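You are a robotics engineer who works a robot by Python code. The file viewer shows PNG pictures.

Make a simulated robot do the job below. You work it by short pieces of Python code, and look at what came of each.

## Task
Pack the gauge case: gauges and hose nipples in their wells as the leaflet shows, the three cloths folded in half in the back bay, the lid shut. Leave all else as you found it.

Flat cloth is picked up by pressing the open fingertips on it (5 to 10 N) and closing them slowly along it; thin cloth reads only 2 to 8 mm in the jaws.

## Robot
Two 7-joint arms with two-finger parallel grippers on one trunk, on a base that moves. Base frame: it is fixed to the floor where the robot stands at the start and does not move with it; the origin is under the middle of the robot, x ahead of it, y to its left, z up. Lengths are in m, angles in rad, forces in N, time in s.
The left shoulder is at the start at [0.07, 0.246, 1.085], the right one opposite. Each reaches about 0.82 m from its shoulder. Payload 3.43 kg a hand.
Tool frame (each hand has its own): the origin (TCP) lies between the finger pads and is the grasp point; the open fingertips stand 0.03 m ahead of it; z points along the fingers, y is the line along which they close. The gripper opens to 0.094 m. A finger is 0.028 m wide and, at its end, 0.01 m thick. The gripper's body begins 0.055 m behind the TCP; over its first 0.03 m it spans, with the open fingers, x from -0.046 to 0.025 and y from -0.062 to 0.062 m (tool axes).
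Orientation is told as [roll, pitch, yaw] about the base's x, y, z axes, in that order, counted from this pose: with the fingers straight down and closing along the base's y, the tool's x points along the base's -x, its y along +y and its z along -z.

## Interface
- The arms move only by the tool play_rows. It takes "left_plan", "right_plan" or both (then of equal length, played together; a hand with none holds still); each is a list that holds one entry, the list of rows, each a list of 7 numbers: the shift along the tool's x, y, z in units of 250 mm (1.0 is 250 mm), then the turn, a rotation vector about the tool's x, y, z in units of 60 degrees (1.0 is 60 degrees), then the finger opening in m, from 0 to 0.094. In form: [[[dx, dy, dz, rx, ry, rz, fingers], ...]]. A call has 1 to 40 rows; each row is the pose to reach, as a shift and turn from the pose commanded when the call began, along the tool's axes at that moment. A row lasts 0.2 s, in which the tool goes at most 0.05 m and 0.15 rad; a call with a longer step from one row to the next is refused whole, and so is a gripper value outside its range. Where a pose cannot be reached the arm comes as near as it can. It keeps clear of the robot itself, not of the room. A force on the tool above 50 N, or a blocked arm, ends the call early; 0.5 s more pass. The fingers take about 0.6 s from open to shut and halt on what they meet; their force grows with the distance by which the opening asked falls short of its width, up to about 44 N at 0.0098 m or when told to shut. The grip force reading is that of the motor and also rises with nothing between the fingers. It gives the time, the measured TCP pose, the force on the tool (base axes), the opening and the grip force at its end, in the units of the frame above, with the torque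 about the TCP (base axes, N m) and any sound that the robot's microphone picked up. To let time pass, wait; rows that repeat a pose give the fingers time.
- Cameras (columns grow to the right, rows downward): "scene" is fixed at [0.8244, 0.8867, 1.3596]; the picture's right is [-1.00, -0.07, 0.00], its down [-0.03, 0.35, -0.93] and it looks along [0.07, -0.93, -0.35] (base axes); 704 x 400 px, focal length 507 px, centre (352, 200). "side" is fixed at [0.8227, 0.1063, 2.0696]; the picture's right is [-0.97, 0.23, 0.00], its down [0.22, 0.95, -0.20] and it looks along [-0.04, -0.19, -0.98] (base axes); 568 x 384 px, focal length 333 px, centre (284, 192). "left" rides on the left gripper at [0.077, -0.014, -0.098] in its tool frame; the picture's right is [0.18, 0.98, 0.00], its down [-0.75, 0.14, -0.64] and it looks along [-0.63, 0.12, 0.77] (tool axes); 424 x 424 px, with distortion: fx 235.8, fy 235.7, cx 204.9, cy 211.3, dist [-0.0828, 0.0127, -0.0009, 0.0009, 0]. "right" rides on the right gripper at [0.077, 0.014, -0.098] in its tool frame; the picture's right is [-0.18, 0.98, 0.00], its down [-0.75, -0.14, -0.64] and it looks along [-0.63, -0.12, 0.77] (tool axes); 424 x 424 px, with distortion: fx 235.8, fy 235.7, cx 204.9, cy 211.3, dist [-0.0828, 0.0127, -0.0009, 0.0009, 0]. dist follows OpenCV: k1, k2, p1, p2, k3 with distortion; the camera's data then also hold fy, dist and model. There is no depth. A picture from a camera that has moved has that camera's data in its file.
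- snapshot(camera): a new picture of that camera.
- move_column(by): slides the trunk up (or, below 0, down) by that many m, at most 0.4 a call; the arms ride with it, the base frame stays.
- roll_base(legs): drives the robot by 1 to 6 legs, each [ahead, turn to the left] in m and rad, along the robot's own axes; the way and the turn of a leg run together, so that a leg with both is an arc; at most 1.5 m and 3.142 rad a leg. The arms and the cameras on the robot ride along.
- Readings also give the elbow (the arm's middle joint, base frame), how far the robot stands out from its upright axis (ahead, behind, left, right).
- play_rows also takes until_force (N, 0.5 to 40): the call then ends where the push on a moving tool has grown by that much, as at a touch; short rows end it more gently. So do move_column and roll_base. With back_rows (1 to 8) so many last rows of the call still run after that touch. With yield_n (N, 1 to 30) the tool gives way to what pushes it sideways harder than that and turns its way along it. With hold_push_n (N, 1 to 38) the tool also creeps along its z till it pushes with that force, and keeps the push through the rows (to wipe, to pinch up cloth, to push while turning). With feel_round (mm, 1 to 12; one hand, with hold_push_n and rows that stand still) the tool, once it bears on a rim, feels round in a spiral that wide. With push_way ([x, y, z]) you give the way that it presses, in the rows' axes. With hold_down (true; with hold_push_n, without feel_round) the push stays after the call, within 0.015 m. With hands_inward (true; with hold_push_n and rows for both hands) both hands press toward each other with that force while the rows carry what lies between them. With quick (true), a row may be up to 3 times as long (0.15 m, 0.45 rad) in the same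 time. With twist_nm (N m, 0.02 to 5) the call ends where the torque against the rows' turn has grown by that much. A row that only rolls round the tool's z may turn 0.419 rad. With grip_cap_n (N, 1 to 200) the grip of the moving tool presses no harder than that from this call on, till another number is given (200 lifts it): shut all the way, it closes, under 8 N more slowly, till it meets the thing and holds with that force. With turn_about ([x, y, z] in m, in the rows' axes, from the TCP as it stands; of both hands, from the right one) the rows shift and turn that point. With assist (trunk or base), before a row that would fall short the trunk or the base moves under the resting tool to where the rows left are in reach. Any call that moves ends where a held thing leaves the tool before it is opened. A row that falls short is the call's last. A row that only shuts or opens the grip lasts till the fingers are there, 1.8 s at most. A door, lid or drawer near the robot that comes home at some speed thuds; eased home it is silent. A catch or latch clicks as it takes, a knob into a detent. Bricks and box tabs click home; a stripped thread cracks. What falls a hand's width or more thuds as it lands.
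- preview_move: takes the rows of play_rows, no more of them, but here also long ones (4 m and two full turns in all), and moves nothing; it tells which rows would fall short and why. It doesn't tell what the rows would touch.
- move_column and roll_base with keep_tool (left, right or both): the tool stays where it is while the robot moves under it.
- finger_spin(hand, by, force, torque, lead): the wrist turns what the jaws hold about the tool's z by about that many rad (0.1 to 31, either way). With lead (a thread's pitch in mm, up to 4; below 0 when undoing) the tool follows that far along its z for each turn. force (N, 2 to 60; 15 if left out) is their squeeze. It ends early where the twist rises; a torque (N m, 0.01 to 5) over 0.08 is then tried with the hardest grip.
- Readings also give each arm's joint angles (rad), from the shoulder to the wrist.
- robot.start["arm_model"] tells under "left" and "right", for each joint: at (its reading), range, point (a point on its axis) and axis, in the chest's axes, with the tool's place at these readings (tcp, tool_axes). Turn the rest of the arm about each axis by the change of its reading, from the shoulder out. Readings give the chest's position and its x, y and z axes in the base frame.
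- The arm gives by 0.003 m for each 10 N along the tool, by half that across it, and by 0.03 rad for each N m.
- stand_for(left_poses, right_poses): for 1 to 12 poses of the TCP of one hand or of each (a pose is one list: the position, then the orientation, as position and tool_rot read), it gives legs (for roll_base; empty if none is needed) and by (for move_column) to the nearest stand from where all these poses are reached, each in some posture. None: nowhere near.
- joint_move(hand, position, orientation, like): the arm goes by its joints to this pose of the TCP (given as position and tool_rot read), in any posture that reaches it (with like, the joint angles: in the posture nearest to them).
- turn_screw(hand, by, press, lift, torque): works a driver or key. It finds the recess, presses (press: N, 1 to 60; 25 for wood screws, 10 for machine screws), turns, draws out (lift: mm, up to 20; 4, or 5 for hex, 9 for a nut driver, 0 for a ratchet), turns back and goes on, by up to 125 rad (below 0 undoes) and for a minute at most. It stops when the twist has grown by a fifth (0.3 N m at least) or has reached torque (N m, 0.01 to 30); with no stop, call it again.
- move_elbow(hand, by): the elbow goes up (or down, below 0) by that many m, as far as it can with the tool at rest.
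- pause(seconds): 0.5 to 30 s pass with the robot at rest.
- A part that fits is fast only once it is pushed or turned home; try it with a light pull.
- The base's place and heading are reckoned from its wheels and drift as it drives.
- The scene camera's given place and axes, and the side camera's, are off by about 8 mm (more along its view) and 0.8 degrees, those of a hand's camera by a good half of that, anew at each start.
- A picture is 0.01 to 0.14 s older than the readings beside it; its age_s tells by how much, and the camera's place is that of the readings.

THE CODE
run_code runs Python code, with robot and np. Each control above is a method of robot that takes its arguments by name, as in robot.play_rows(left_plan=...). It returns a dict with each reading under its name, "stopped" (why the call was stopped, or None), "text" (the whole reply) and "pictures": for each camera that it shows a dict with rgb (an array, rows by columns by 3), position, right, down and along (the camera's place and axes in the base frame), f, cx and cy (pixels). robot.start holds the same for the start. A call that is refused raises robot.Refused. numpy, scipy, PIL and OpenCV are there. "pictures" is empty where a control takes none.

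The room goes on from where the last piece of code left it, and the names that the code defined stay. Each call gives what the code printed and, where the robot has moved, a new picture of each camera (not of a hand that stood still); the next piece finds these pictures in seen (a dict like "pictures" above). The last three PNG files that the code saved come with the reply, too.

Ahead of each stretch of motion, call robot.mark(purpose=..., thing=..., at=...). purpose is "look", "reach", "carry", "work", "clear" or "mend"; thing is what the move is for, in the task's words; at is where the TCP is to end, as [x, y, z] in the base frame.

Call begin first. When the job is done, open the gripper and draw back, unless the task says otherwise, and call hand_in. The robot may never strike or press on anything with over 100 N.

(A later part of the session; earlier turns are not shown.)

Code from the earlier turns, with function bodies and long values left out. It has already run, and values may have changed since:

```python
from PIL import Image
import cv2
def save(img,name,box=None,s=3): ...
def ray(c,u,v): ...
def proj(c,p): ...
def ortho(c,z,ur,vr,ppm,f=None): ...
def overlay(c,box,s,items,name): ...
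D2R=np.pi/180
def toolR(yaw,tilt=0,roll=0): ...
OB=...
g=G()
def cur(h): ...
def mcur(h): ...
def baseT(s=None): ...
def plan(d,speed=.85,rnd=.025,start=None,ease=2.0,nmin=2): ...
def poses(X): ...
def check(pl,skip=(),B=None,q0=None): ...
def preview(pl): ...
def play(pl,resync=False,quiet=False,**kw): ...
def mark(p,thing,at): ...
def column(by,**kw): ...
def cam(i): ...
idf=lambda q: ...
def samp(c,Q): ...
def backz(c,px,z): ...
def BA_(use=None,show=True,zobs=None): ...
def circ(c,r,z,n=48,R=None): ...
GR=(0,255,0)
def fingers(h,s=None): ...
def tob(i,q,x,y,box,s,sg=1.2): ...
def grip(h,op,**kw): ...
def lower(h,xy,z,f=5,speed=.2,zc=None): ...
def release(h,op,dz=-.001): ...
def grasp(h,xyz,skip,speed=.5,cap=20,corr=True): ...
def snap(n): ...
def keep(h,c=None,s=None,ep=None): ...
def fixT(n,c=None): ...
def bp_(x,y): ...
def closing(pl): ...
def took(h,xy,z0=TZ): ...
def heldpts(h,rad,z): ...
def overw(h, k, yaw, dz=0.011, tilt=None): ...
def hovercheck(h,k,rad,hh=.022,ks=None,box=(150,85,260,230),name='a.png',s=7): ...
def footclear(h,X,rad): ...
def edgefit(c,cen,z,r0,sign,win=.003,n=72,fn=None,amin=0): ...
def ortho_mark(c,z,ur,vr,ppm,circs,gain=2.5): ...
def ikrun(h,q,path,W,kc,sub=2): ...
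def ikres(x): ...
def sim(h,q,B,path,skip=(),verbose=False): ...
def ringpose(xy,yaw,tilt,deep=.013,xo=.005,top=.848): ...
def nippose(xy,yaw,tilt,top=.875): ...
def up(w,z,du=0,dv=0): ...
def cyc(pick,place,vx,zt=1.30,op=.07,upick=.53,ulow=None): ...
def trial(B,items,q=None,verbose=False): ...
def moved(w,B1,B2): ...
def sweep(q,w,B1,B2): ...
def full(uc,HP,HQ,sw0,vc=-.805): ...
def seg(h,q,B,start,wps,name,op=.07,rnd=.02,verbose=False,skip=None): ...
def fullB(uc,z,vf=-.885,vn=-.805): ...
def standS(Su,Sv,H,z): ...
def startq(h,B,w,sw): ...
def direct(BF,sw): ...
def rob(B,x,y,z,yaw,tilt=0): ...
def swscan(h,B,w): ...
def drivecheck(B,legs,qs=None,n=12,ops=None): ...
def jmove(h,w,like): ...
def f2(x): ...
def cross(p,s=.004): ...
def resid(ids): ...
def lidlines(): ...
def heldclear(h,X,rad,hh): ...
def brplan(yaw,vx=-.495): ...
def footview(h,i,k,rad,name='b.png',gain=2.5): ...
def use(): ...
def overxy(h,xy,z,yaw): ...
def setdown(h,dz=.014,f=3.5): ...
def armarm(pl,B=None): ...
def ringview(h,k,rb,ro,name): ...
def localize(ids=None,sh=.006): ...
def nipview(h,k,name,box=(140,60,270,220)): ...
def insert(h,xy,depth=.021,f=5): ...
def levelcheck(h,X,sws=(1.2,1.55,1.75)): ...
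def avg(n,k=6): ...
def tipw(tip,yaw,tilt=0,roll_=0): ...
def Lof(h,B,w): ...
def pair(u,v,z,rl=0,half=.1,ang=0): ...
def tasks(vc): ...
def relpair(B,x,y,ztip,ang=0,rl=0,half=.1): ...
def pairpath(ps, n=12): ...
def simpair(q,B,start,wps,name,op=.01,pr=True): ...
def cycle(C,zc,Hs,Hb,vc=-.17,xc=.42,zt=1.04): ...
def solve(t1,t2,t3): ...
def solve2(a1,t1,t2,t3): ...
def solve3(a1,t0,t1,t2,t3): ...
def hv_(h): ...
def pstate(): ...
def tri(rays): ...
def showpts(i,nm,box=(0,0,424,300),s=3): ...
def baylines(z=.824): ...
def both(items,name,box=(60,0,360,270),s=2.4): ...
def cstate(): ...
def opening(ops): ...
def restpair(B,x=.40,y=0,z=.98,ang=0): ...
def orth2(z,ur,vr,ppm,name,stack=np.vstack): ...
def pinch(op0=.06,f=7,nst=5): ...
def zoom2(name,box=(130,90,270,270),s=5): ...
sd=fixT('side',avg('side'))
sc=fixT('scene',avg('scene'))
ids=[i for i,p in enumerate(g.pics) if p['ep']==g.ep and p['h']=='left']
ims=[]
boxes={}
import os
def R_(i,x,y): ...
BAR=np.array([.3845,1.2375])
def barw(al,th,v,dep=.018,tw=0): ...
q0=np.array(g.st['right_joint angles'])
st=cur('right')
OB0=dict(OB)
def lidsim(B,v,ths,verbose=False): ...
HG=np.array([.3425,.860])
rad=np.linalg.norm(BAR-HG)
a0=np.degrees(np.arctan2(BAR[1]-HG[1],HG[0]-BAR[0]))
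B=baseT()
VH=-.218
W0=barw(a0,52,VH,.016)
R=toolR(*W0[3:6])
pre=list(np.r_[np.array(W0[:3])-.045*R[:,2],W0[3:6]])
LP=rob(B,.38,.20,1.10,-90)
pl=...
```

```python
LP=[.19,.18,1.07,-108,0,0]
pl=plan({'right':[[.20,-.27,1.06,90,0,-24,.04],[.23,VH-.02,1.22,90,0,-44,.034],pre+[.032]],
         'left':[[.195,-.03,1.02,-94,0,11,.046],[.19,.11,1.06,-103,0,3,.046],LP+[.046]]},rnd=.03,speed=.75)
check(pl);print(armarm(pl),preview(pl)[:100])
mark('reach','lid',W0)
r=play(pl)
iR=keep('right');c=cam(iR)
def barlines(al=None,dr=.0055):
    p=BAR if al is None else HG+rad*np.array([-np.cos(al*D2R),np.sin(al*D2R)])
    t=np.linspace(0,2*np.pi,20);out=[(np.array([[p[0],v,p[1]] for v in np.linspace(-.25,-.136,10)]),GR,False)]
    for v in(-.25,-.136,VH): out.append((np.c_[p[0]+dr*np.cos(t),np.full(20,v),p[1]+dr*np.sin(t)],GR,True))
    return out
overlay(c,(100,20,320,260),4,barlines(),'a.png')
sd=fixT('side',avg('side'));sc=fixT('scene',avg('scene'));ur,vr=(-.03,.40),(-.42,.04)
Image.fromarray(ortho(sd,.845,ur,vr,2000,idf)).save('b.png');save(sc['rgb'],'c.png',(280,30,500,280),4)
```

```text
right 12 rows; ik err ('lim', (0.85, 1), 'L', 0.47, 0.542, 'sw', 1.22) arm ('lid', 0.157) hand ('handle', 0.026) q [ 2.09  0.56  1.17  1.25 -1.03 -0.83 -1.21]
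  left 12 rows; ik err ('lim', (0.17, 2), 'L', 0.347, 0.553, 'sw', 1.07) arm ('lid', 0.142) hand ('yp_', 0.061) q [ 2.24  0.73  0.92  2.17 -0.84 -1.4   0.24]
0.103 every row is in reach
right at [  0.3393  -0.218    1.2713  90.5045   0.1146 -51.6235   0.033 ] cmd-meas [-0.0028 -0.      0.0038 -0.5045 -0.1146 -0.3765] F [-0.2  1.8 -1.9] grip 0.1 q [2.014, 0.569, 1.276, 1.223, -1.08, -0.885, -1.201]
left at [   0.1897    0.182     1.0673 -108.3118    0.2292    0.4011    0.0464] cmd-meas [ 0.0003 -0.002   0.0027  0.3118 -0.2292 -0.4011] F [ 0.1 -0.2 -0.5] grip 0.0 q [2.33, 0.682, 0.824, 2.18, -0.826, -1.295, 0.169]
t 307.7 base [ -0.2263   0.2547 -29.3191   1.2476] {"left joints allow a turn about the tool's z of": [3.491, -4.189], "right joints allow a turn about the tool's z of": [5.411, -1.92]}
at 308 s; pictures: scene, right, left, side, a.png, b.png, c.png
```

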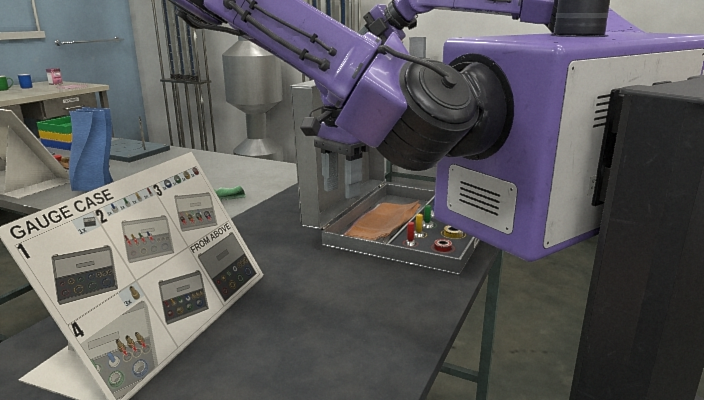

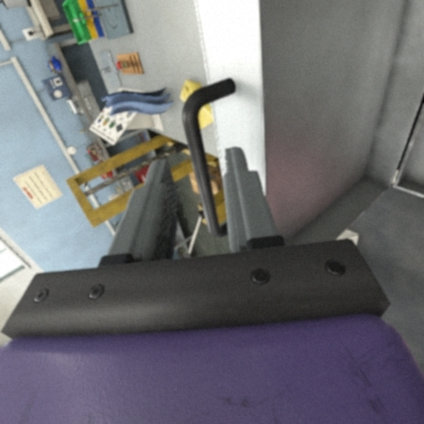

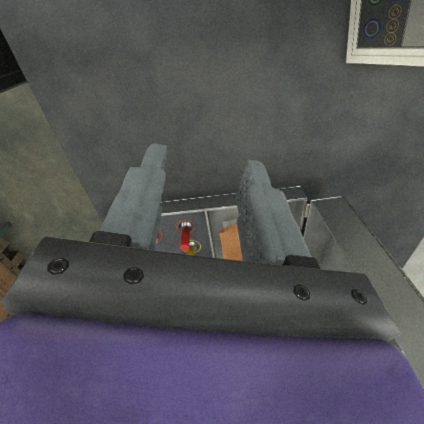

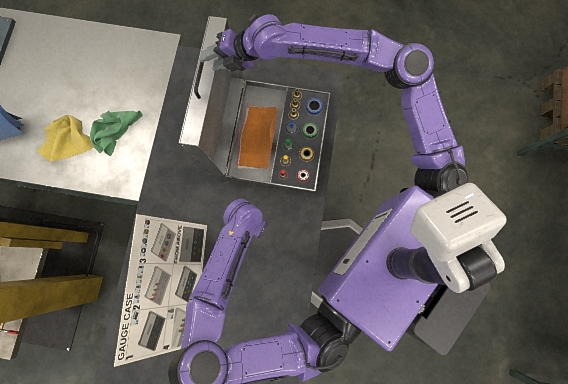

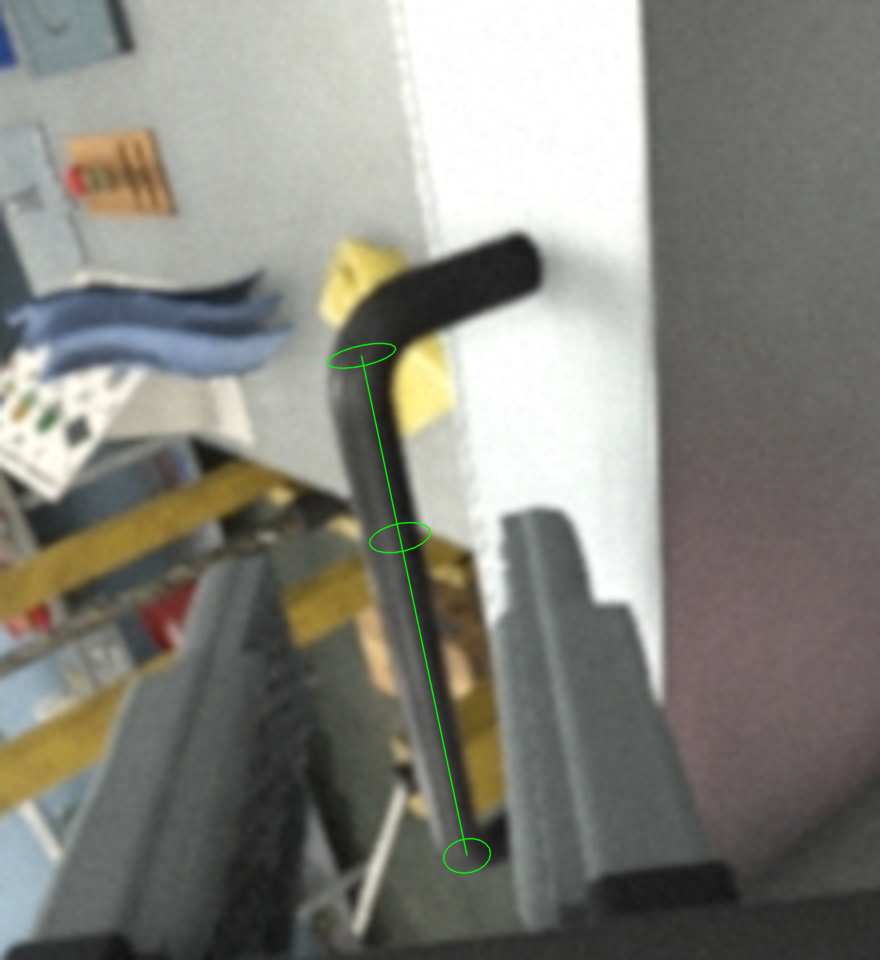

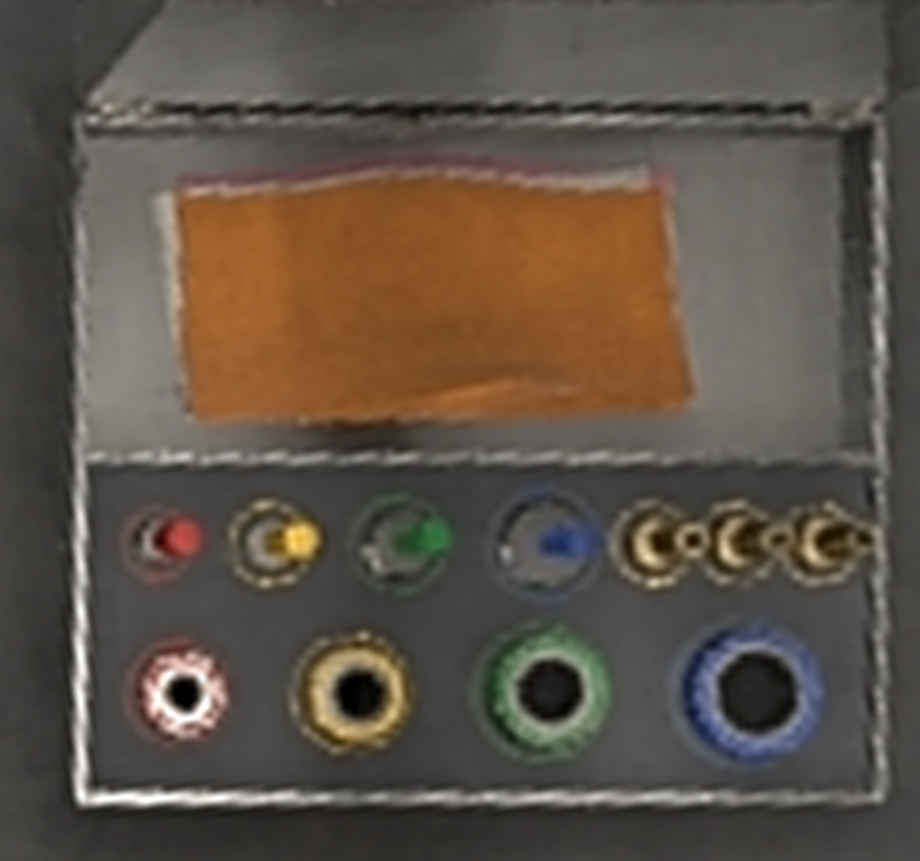

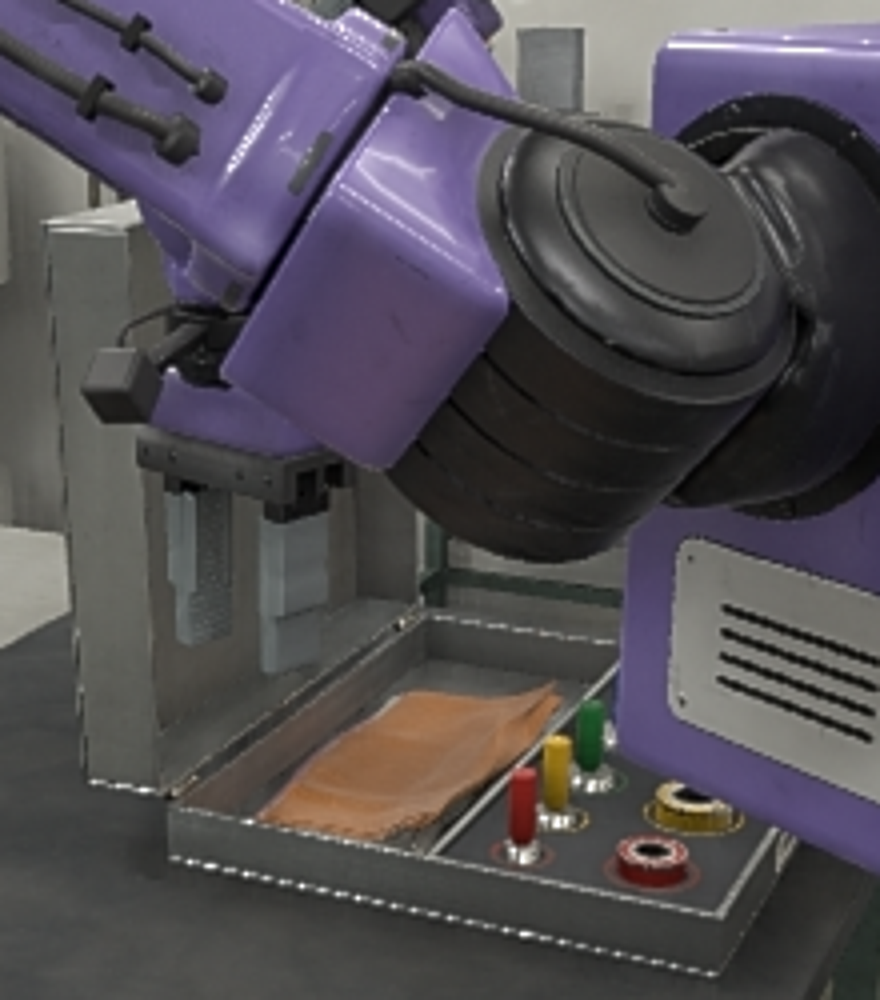

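```python
pc=np.array([.40-405/2000,.04-692/2000,.845]);print('pile corner',tri([ray(sc,417.8,200.3),(sd['position'],pc-sd['position'])]))
h='right';off=(cur(h)-mcur(h))[:3]
W=list(np.array(W0[:3])+off)+W0[3:6]
pl=plan({h:[W]},speed=.4);check(pl,skip=('handle',))
mark('reach','lid',W0)
r=play(closing(pl),grip_cap_n=10)
print(mcur(h)[:3]-W0[:3])
iR=keep('right');overlay(cam(iR),(100,20,320,260),4,barlines(),'a.png')
def arc(als,ths=([3.8,20,45,70,a0],[40,35,38,46,52]),sag=((0,0,.002),off)):
    out=[]
    for al in als:
        w=barw(al,np.interp(al,*ths),VH,.016);k=np.clip((al-20)/(a0-20),0,1);w[:3]=list(np.array(w[:3])+np.array(sag[0])*(1-k)+np.array(sag[1])*k);out.append(w+[0])
    return np.array(out)
N=26;k=np.arange(N)+.5;vv=np.minimum(1,np.minimum(k/3,(N-k)/5));als=a0-(a0-7.5)*np.cumsum(vv)/vv.sum()
X=arc(als);print(np.linalg.norm(np.diff(X[:,:3],axis=0),axis=1).round(3))
for k_ in('lid','handle'): OB.pop(k_)
check({h:X});OB.update(OB0);print(preview({h:X})[:200],armarm({h:X}))
```

```text
pile corner (array([ 0.1989, -0.2993,  0.8574]), [0.0028, 0.0028])
  right 5 rows; ik err ('lim', (0.86, 2), 'L', 0.544, 0.566, 'sw', 1.21) arm ('handle', 0.128) hand ('lid', 0.012) q [ 1.99  0.46  1.2   1.08 -1.01 -0.8  -1.28]
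right at [  0.3724  -0.2171   1.2462  90.218    0.4011 -51.6235   0.0109] cmd-meas [-0.0033 -0.0009  0.0049 -0.218  -0.4011 -0.3765] F [-1.3  2.4 -1.9] grip 15.4 q [1.936, 0.456, 1.279, 1.063, -1.059, -0.843, -1.272]
t 311.0 base [ -0.2261   0.2549 -29.3191   1.2476] {'left_mean force': [0.03, -0.12, -0.36], 'right_mean force': [0.13, 1.84, -1.71], "right joints allow a turn about the tool's z of": [5.236, -1.745]}
[ 0.0005  0.0009 -0.0012]
[0.013 0.022 0.026 0.026 0.026 0.026 0.026 0.026 0.026 0.026 0.026 0.026 0.026 0.027 0.027 0.027 0.027 0.027 0.027 0.027 0.024 0.019 0.014 0.008 0.003]
  right 26 rows; ik err ('lim', (0.11, 4), 'L', 0.284, 0.562, 'sw', 1.61) arm ('case', 0.195) hand ('gr_', 0.06) q [ 2.09  1.96  0.5   2.31 -1.94 -0.72 -1.36]
every row is in reach 0.302
at 311 s; pictures: scene, right, side, a.png
```

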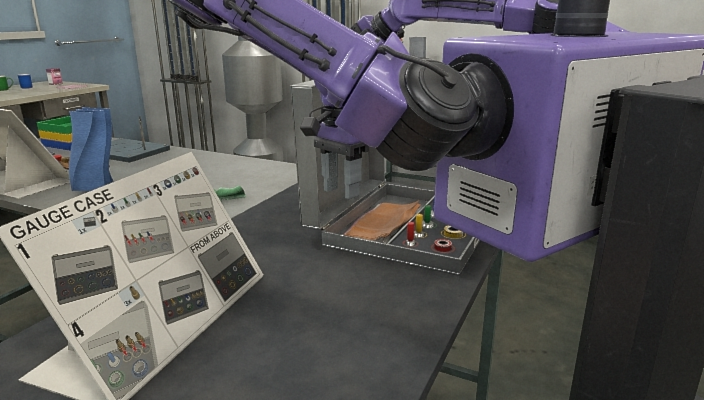

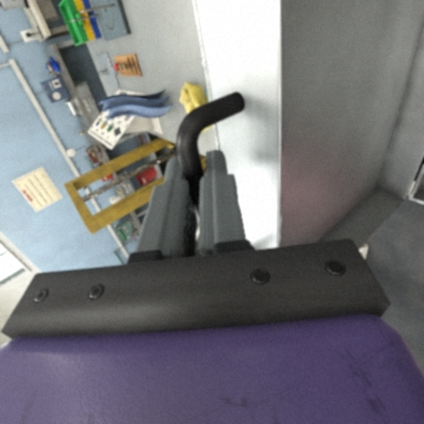

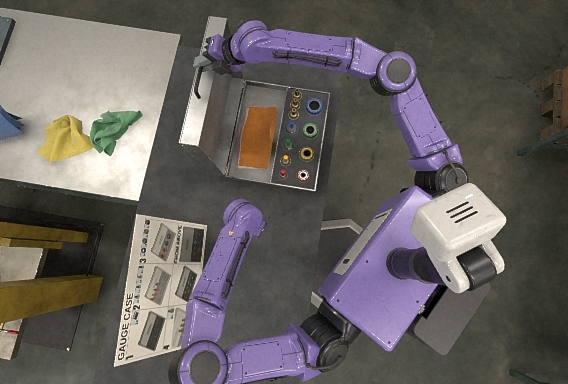

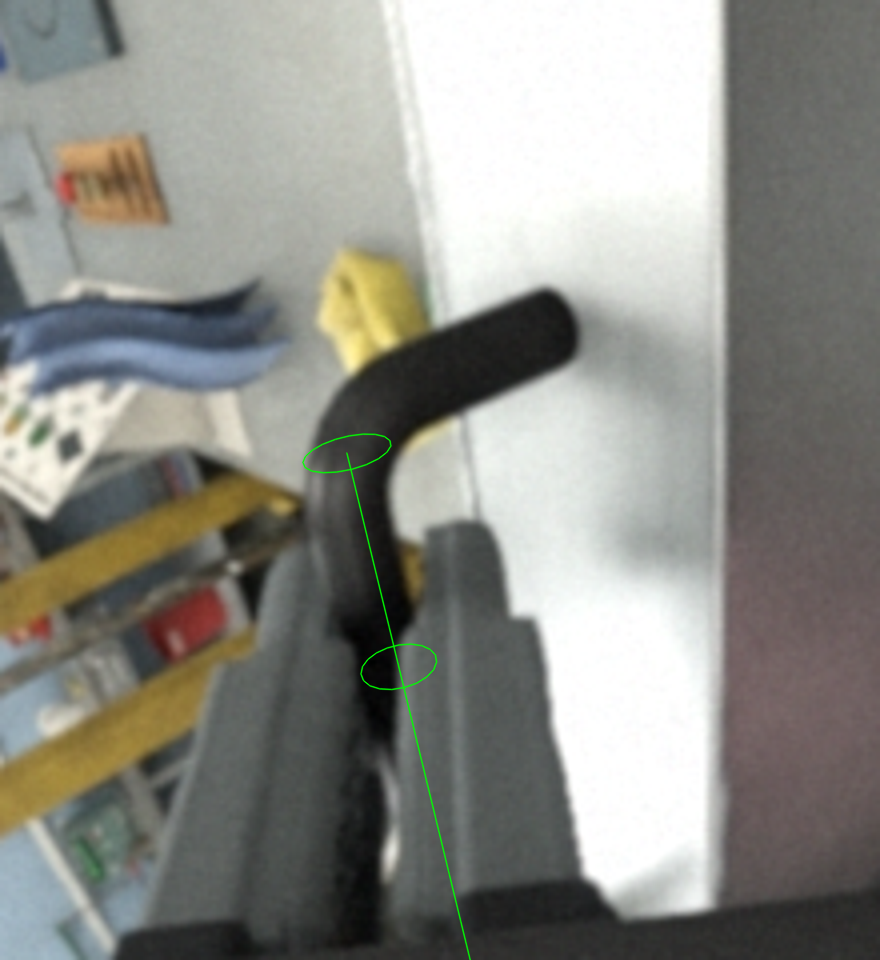

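```python
mark('work','lid',barw(3.8,40,VH,.016))
r=play({h:X})
print(r['text'][-300:])
iR=keep('right');overlay(cam(iR),(60,20,360,280),3.4,barlines(7.5),'a.png')
sc=fixT('scene',avg('scene'));save(sc['rgb'],'c.png',(300,130,520,290),5)
```

```text
right at [ -0.0417  -0.2183   0.922   90.3899  -0.2292 -38.3882   0.0109] cmd-meas [-0.0024  0.0003  0.002  -0.3899  0.2292 -0.4699] F [ 3.4  2.4 -1. ] grip 9.1 q [1.981, 1.878, 0.586, 2.3, -1.979, -0.653, -1.307]
t 316.6 base [ -0.2253   0.2552 -29.2904   1.2471] {"right joints allow a turn about the tool's z of": [4.538, -1.745]}
 about the tool's z of: [4.538, -1.745]
trunk travel left (down, up): [-0.827, 0.013]
robot x, y, heading: [0.5112, 0.2287, -0.944]
stands out: [0.45, 0.27, 0.49, 0.6]
chest position: [0.5127, 0.2257, 1.2471]
chest axes: [[0.5867, -0.8098, -0.0006], [0.8098, 0.5867, -0.0004], [0.0007, -0.0002, 1.0]]
at 317 s; pictures: scene, right, side, a.png, c.png
```

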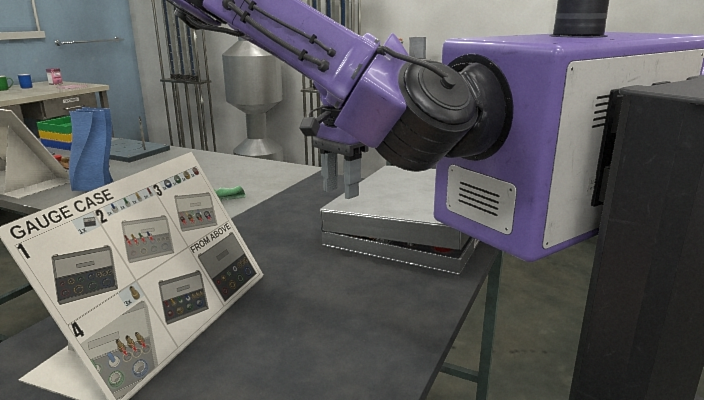

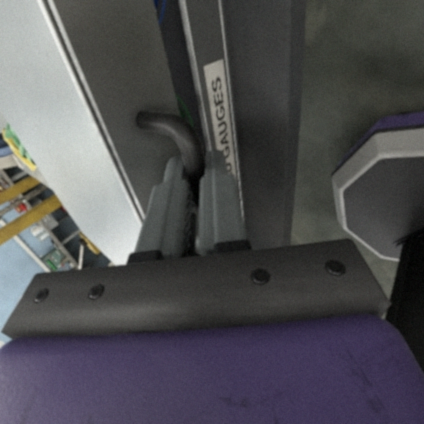

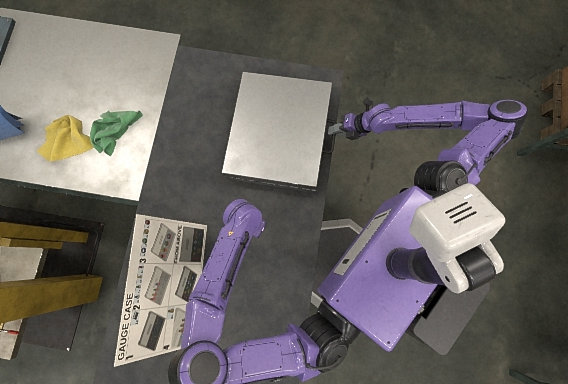

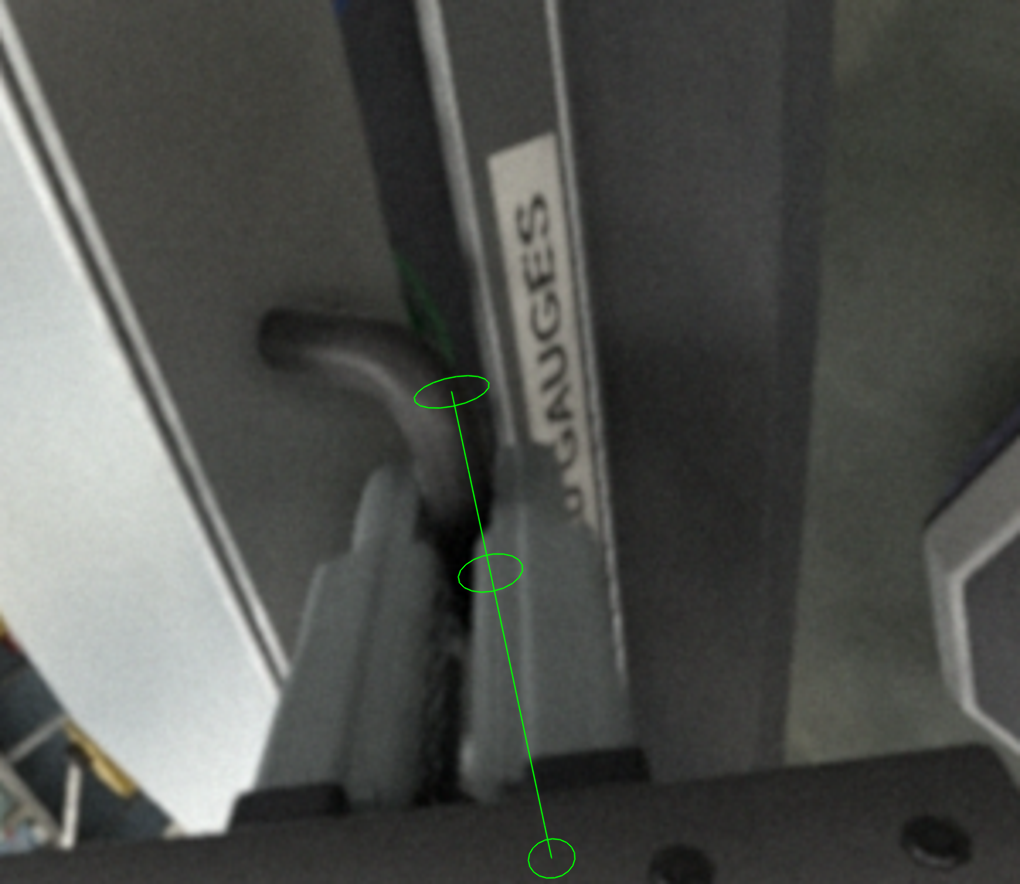

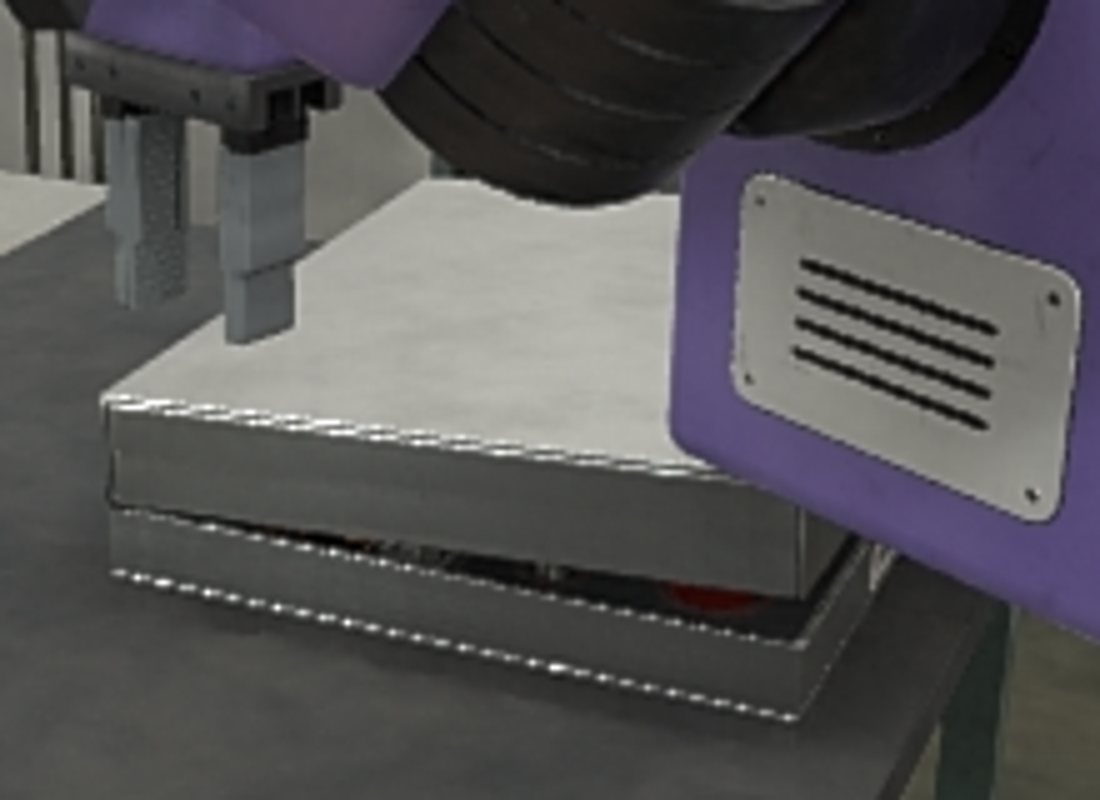

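```python
X=arc([6.8,6.0,5.2,4.5,3.9,3.3,2.7],ths=([3.8,20],[38.9,38.9]),sag=((.0005,0,.002),off))
print(preview({h:X})[:100])
r=play({h:X},until_force=5)
iR=keep('right');overlay(cam(iR),(60,20,360,280),3.4,barlines(3.8),'a.png')
sc=fixT('scene',avg('scene'));save(sc['rgb'],'c.png',(300,150,520,290),5)
```

```text
every row is in reach
resync right [ 0.0021 -0.0014  0.0071]
STOPPED: stopped in row 7 (right hand): the force on the tool changed by as much as was asked; the commanded pose now lies on the row's line, as far along as the tool got
right at [ -0.044   -0.2184   0.8994  90.5045  -0.1719 -38.9038   0.0109] cmd-meas [0. 0. 0. 0. 0. 0.] F [ 1.8  0.9 -1.4] grip 8.7 q [2.007, 1.831, 0.485, 2.25, -2.079, -0.553, -1.274]
t 318.5 base [ -0.2268   0.2552 -29.3191   1.247 ] {"right joints allow a turn about the tool's z of": [4.538, -1.92], 'stopped in row 7 (right hand)': "the force on the tool changed by as much as was asked; the commanded pose now lies on the row's line, as far along as the tool got"}
at 319 s; pictures: scene, right, side, a.png, c.png
```

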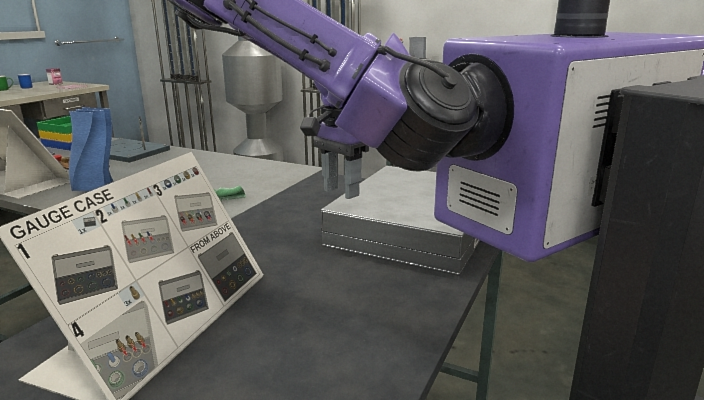

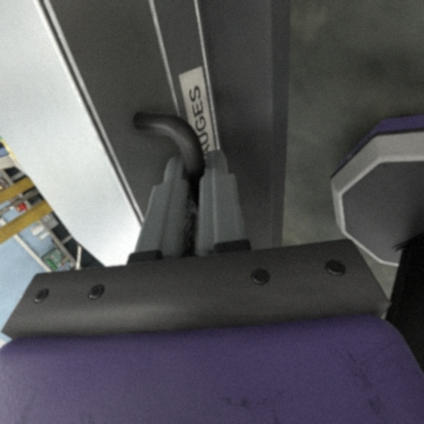

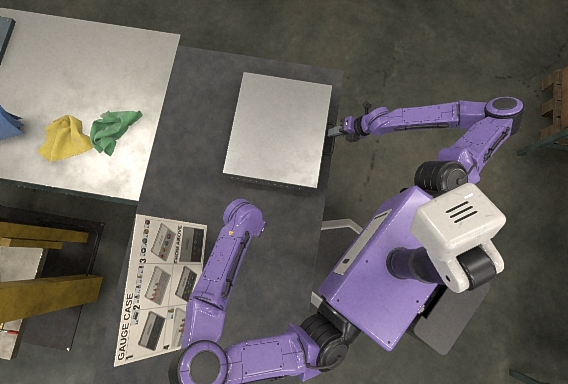

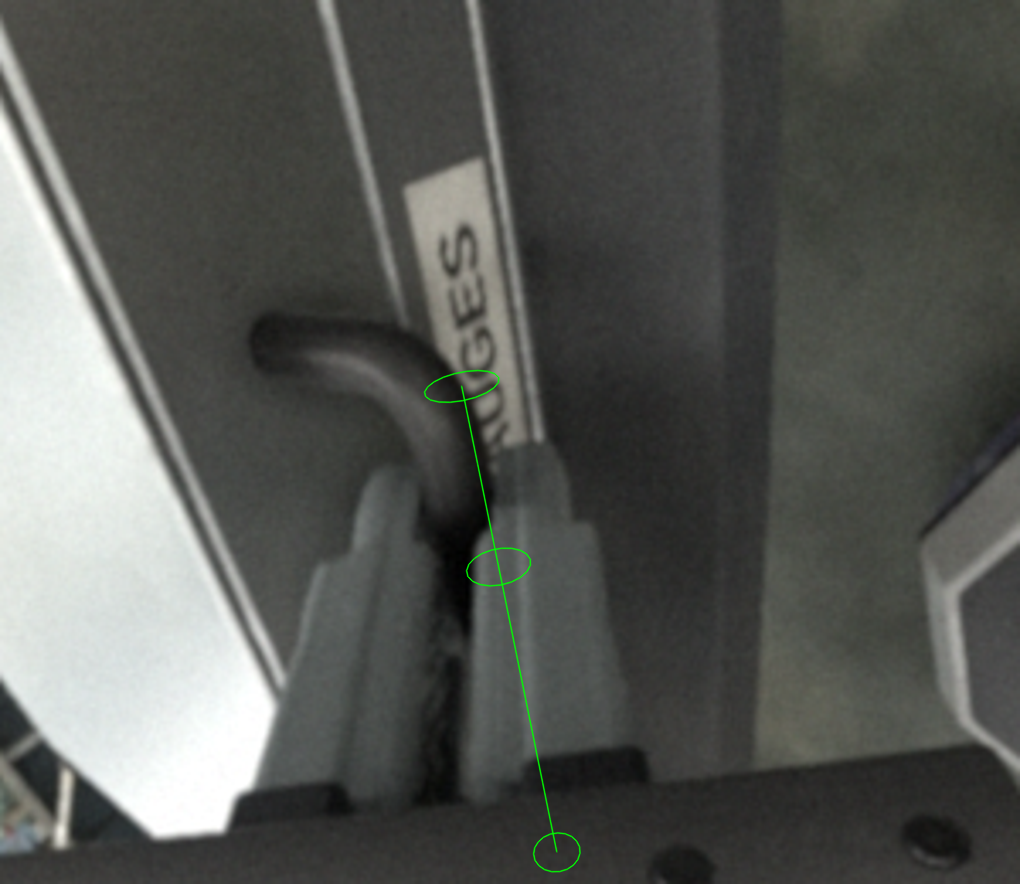

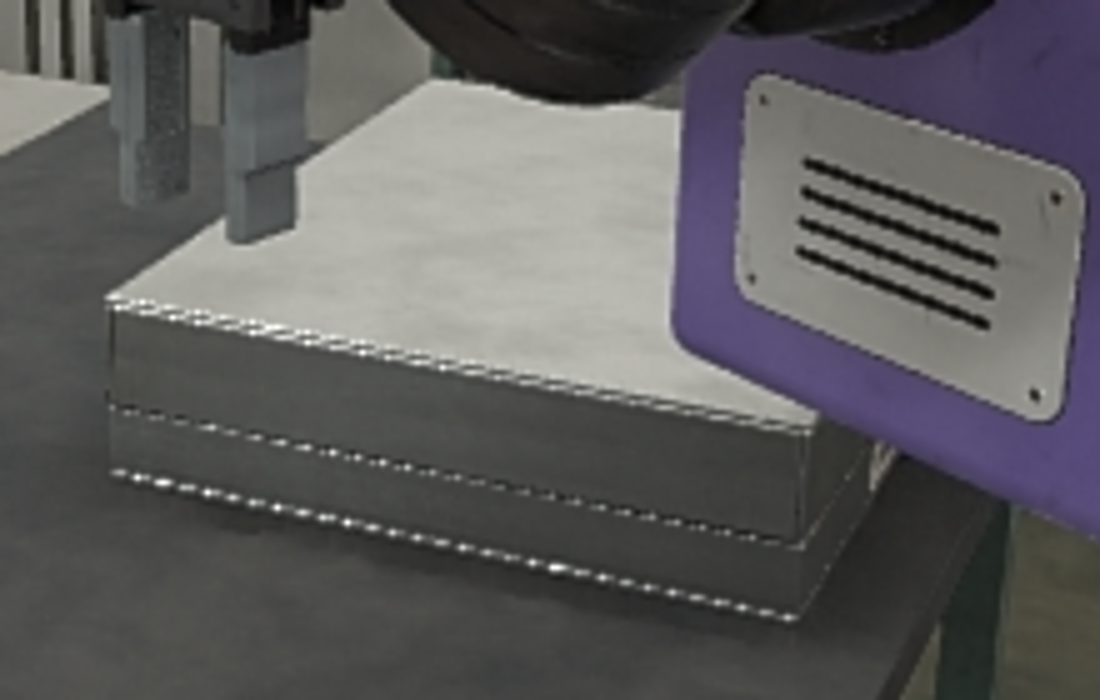

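```python
a=cur(h);R=toolR(*a[3:6]);p1=a[:3]-.04*R[:,2];END=[-.085,-.27,.99,90,0,-25,.06]
mark('clear','lid',END)
r=grip(h,.027)
pl=plan({h:[list(p1)+[None,None,None,.027],END]},speed=.6,rnd=.012)
for k_ in('lid','handle'): OB.pop(k_)
OB['lid']=(np.array([.1695,-.1955,.886]),np.array([.171,.2,.027]),np.eye(3))
check(pl);print(preview(pl)[:100])
r=play(pl);print(r.get('sound'),r['text'][-200:])
sc=fixT('scene',avg('scene'));save(sc['rgb'],'c.png',(300,150,520,290),5)
sd=fixT('side',avg('side'));save(sd['rgb'],'b.png',(100,20,400,384),3)
save(avg('right',4)['rgb'],'a.png',(0,0,424,270),3)
```

```text
right at [ -0.044   -0.2187   0.8994  90.5045   0.2865 -38.6747   0.0269] cmd-meas [ 0.0001  0.0004  0.     -0.     -0.4584 -0.2292] F [ 0.5  1.3 -1.7] grip 0.1 q [2.002, 1.829, 0.494, 2.248, -2.058, -0.553, -1.286]
t 319.1 base [ -0.2262   0.2549 -29.3191   1.2471] {'left_mean force': [0.33, 0.3, -0.23], 'right_mean force': [0.43, 1.29, -1.15], "right joints allow a turn about the tool's z of": [4.538, -1.92]}
  right 6 rows; ik err ('lim', (0.16, 4), 'L', 0.298, 0.32, 'sw', 1.68) arm ('lid', 0.145) hand ('lid', 0.01) q [ 2.02  2.    0.93  2.3  -1.43 -1.28 -1.38]
every row is in reach
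right at [ -0.0849  -0.2704   0.9903  89.7597   0.2292 -24.9237   0.0598] cmd-meas [-0.0001  0.0004 -0.0003  0.2403 -0.2292 -0.0763] F [-0.   0.5 -1.2] grip 0.0 q [1.843, 1.953, 1.063, 2.293, -1.419, -1.197, -1.393]
t 320.9 base [ -0.2261   0.255  -29.3191   1.2471] {"right joints allow a turn about the tool's z of": [4.363, -1.571]}
None ding: [0.5112, 0.2288, -0.944]
stands out: [0.45, 0.27, 0.49, 0.59]
chest position: [0.5119, 0.2258, 1.2471]
chest axes: [[0.5863, -0.8101, -0.0001], [0.8101, 0.5863, 0.0001], [-0.0001, -0.0001, 1.0]]
at 321 s; pictures: scene, right, side, c.png, b.png, a.png
```

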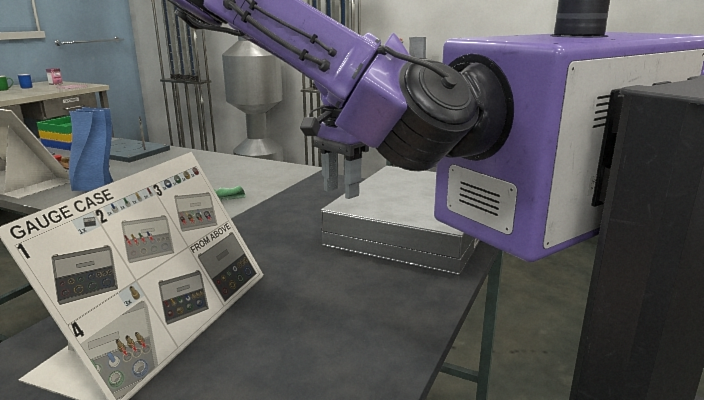

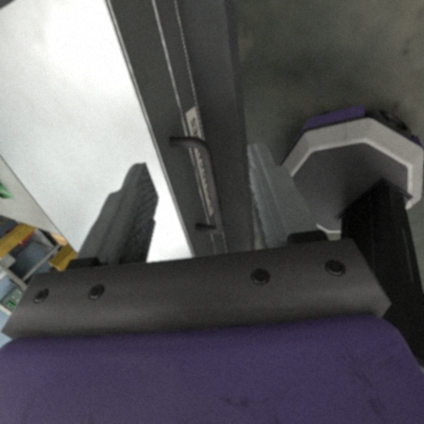

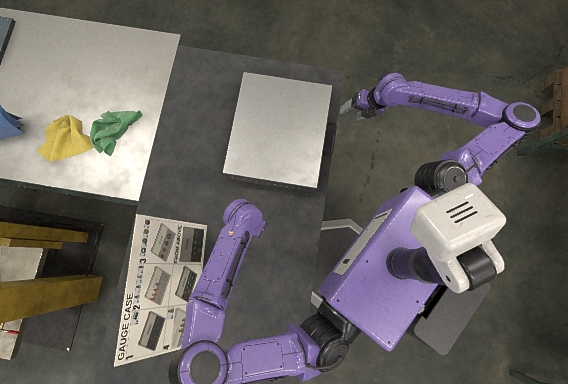

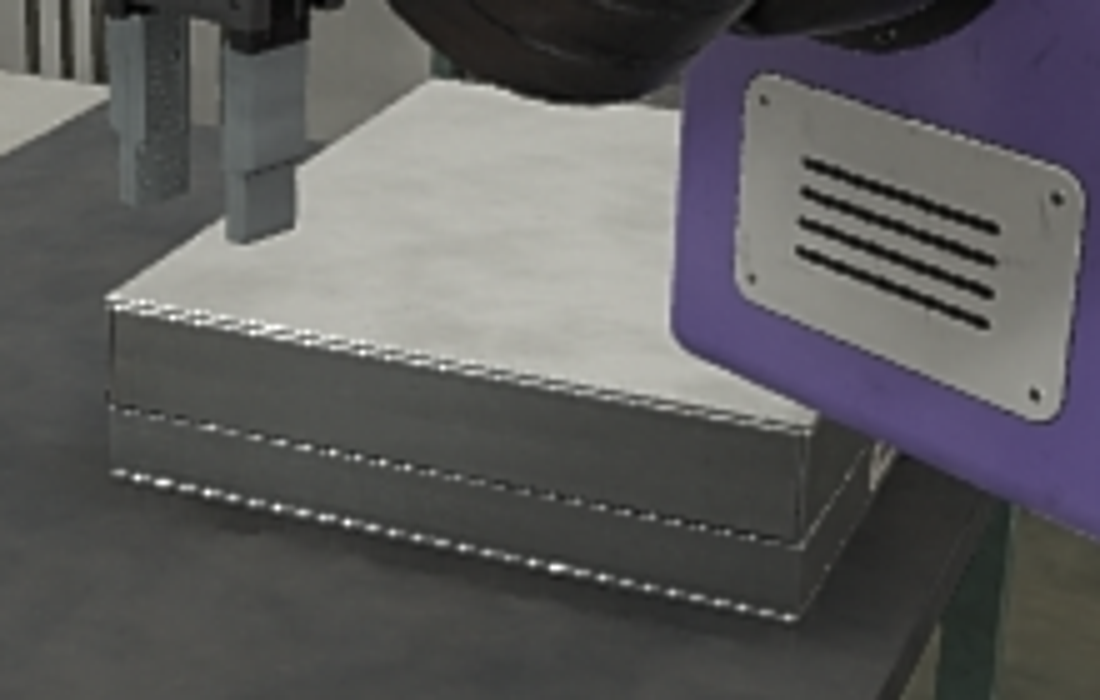

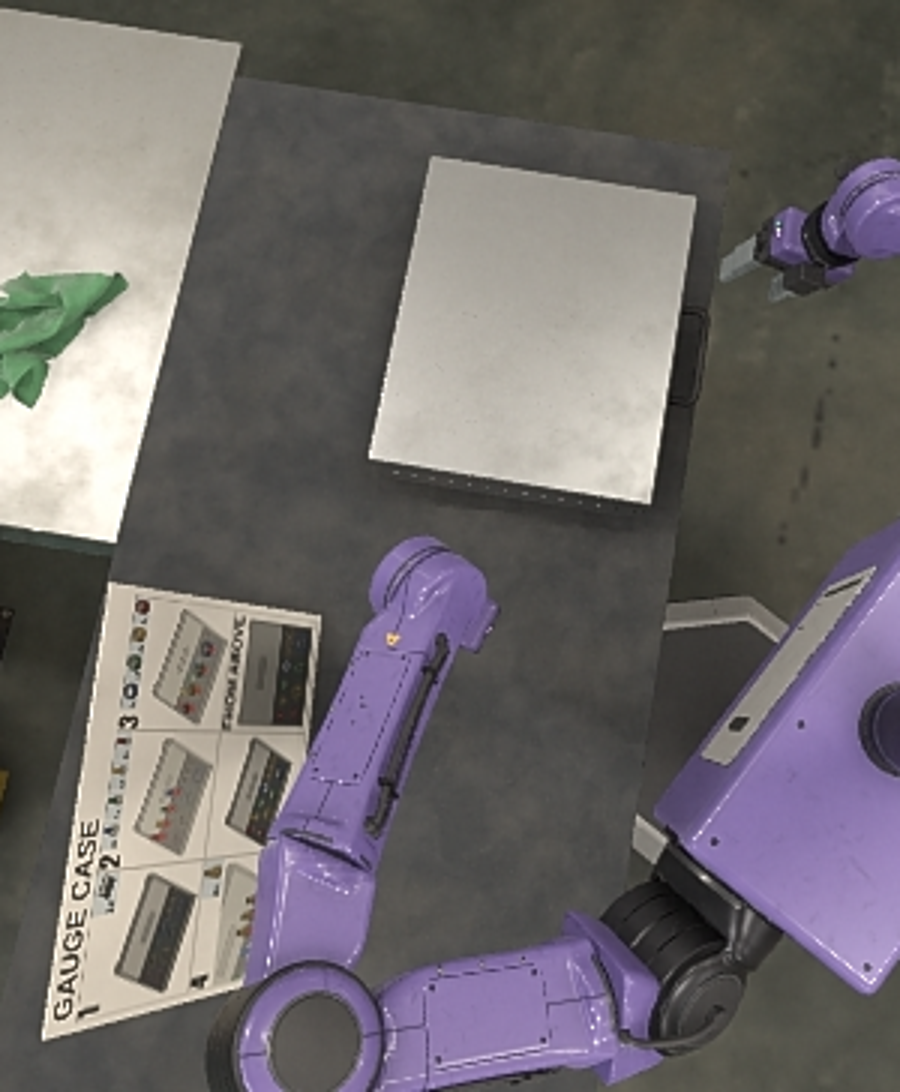

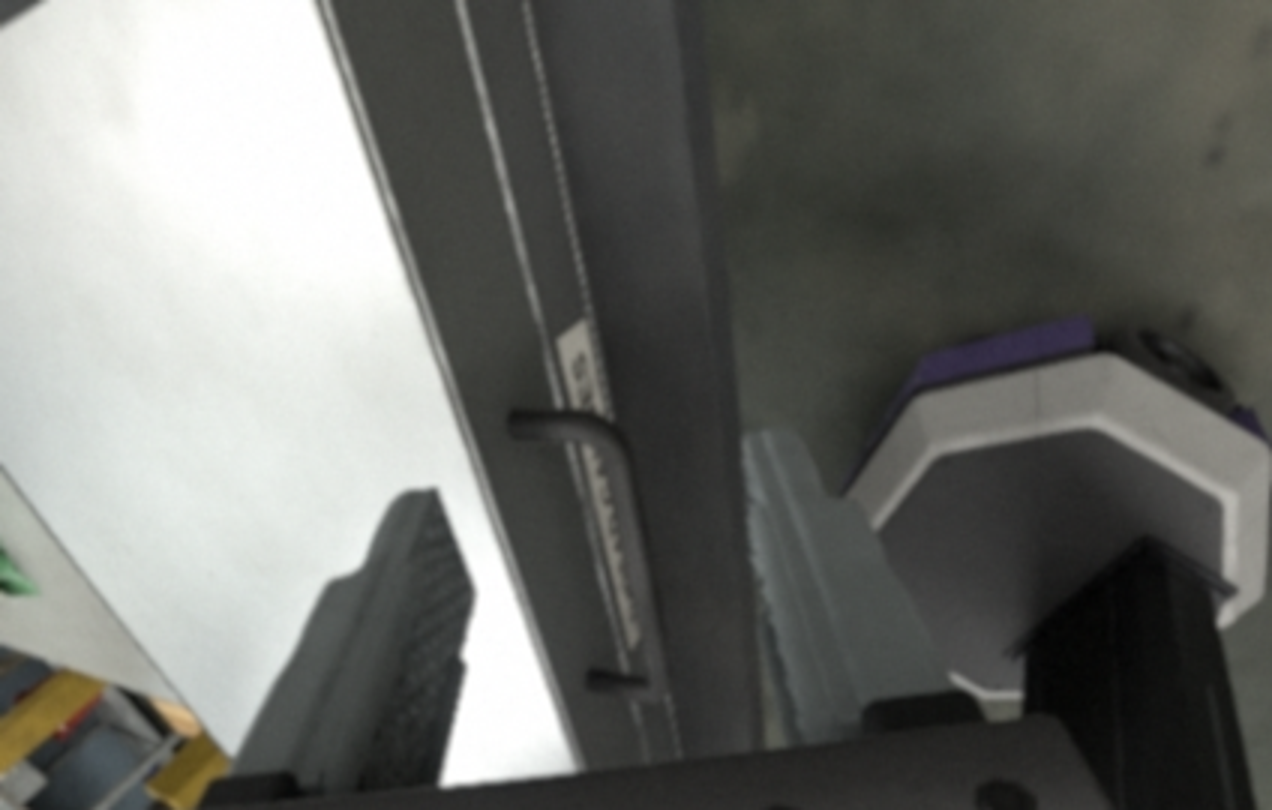

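```python
for nm,s_,d_ in [('front-left',(300+812/5-.5,150+420/5-.5),(100+651/3-.5,20+504/3-.5)),('back-left',(300+106/5-.5,150+298/5-.5),(100+369/3-.5,20+458/3-.5))]:
    print(nm,tri([ray(sc,*s_),ray(sd,*d_)]))
print([k for l in g.log for k,v in l[2].items() if 'sound' in k.lower() or 'heard' in k.lower()])
Image.fromarray(np.hstack([robot.start['pictures']['side']['rgb'],sd['rgb']])).save('a.png')
Image.fromarray(np.vstack([robot.start['pictures']['scene']['rgb'],sc['rgb']])).save('b.png')
```

```text
front-left (array([-0.0001,  0.0051,  0.9186]), [0.0002, 0.0002])
back-left (array([0.3397, 0.0043, 0.9138]), [0.0001, 0.0001])
[]
at 321 s; pictures: a.png, b.png
```

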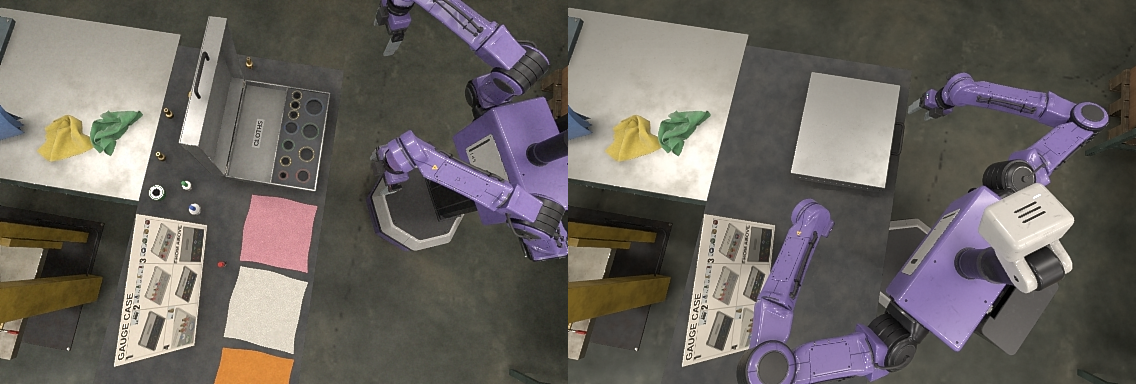

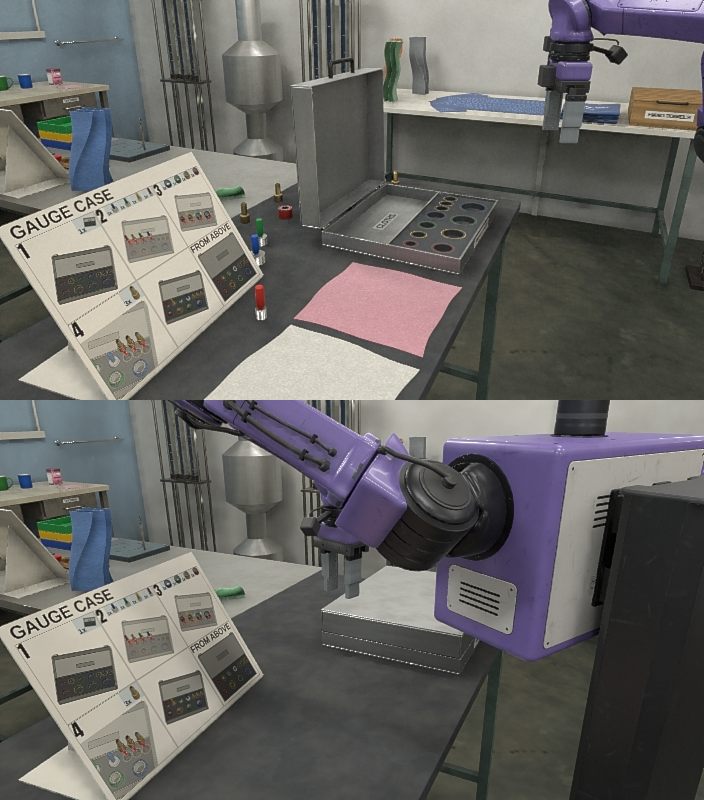

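```python
sc=fixT('scene',avg('scene',12))
def wall(c,v,ur=(-.05,.37),zr=(.81,.93),ppm=3200,gain=2.2):
    us=np.arange(ur[1],ur[0],-1/ppm);zs=np.arange(zr[1],zr[0],-1/ppm);U,Z=np.meshgrid(us,zs)
    px=proj(c,np.stack([U,np.full_like(U,v),Z],-1).reshape(-1,3)).astype(np.float32).reshape(len(zs),len(us),2)
    im=np.clip(cv2.remap(c['rgb'],px[...,0],px[...,1],cv2.INTER_CUBIC)*gain,0,255).astype(np.uint8)
    for z in(.82,.859,.913):
        y=int((zr[1]-z)*ppm)
        for x in range(0,im.shape[1],60): cv2.line(im,(x,y),(x+10,y),(255,0,0),1)
    return im
iL=keep('left',avg('left',8))
Image.fromarray(np.vstack([wall(sc,.0045),wall(cam(iL),.0045)])).save('a.png')
```

```text
at 321 s; pictures: a.png
```

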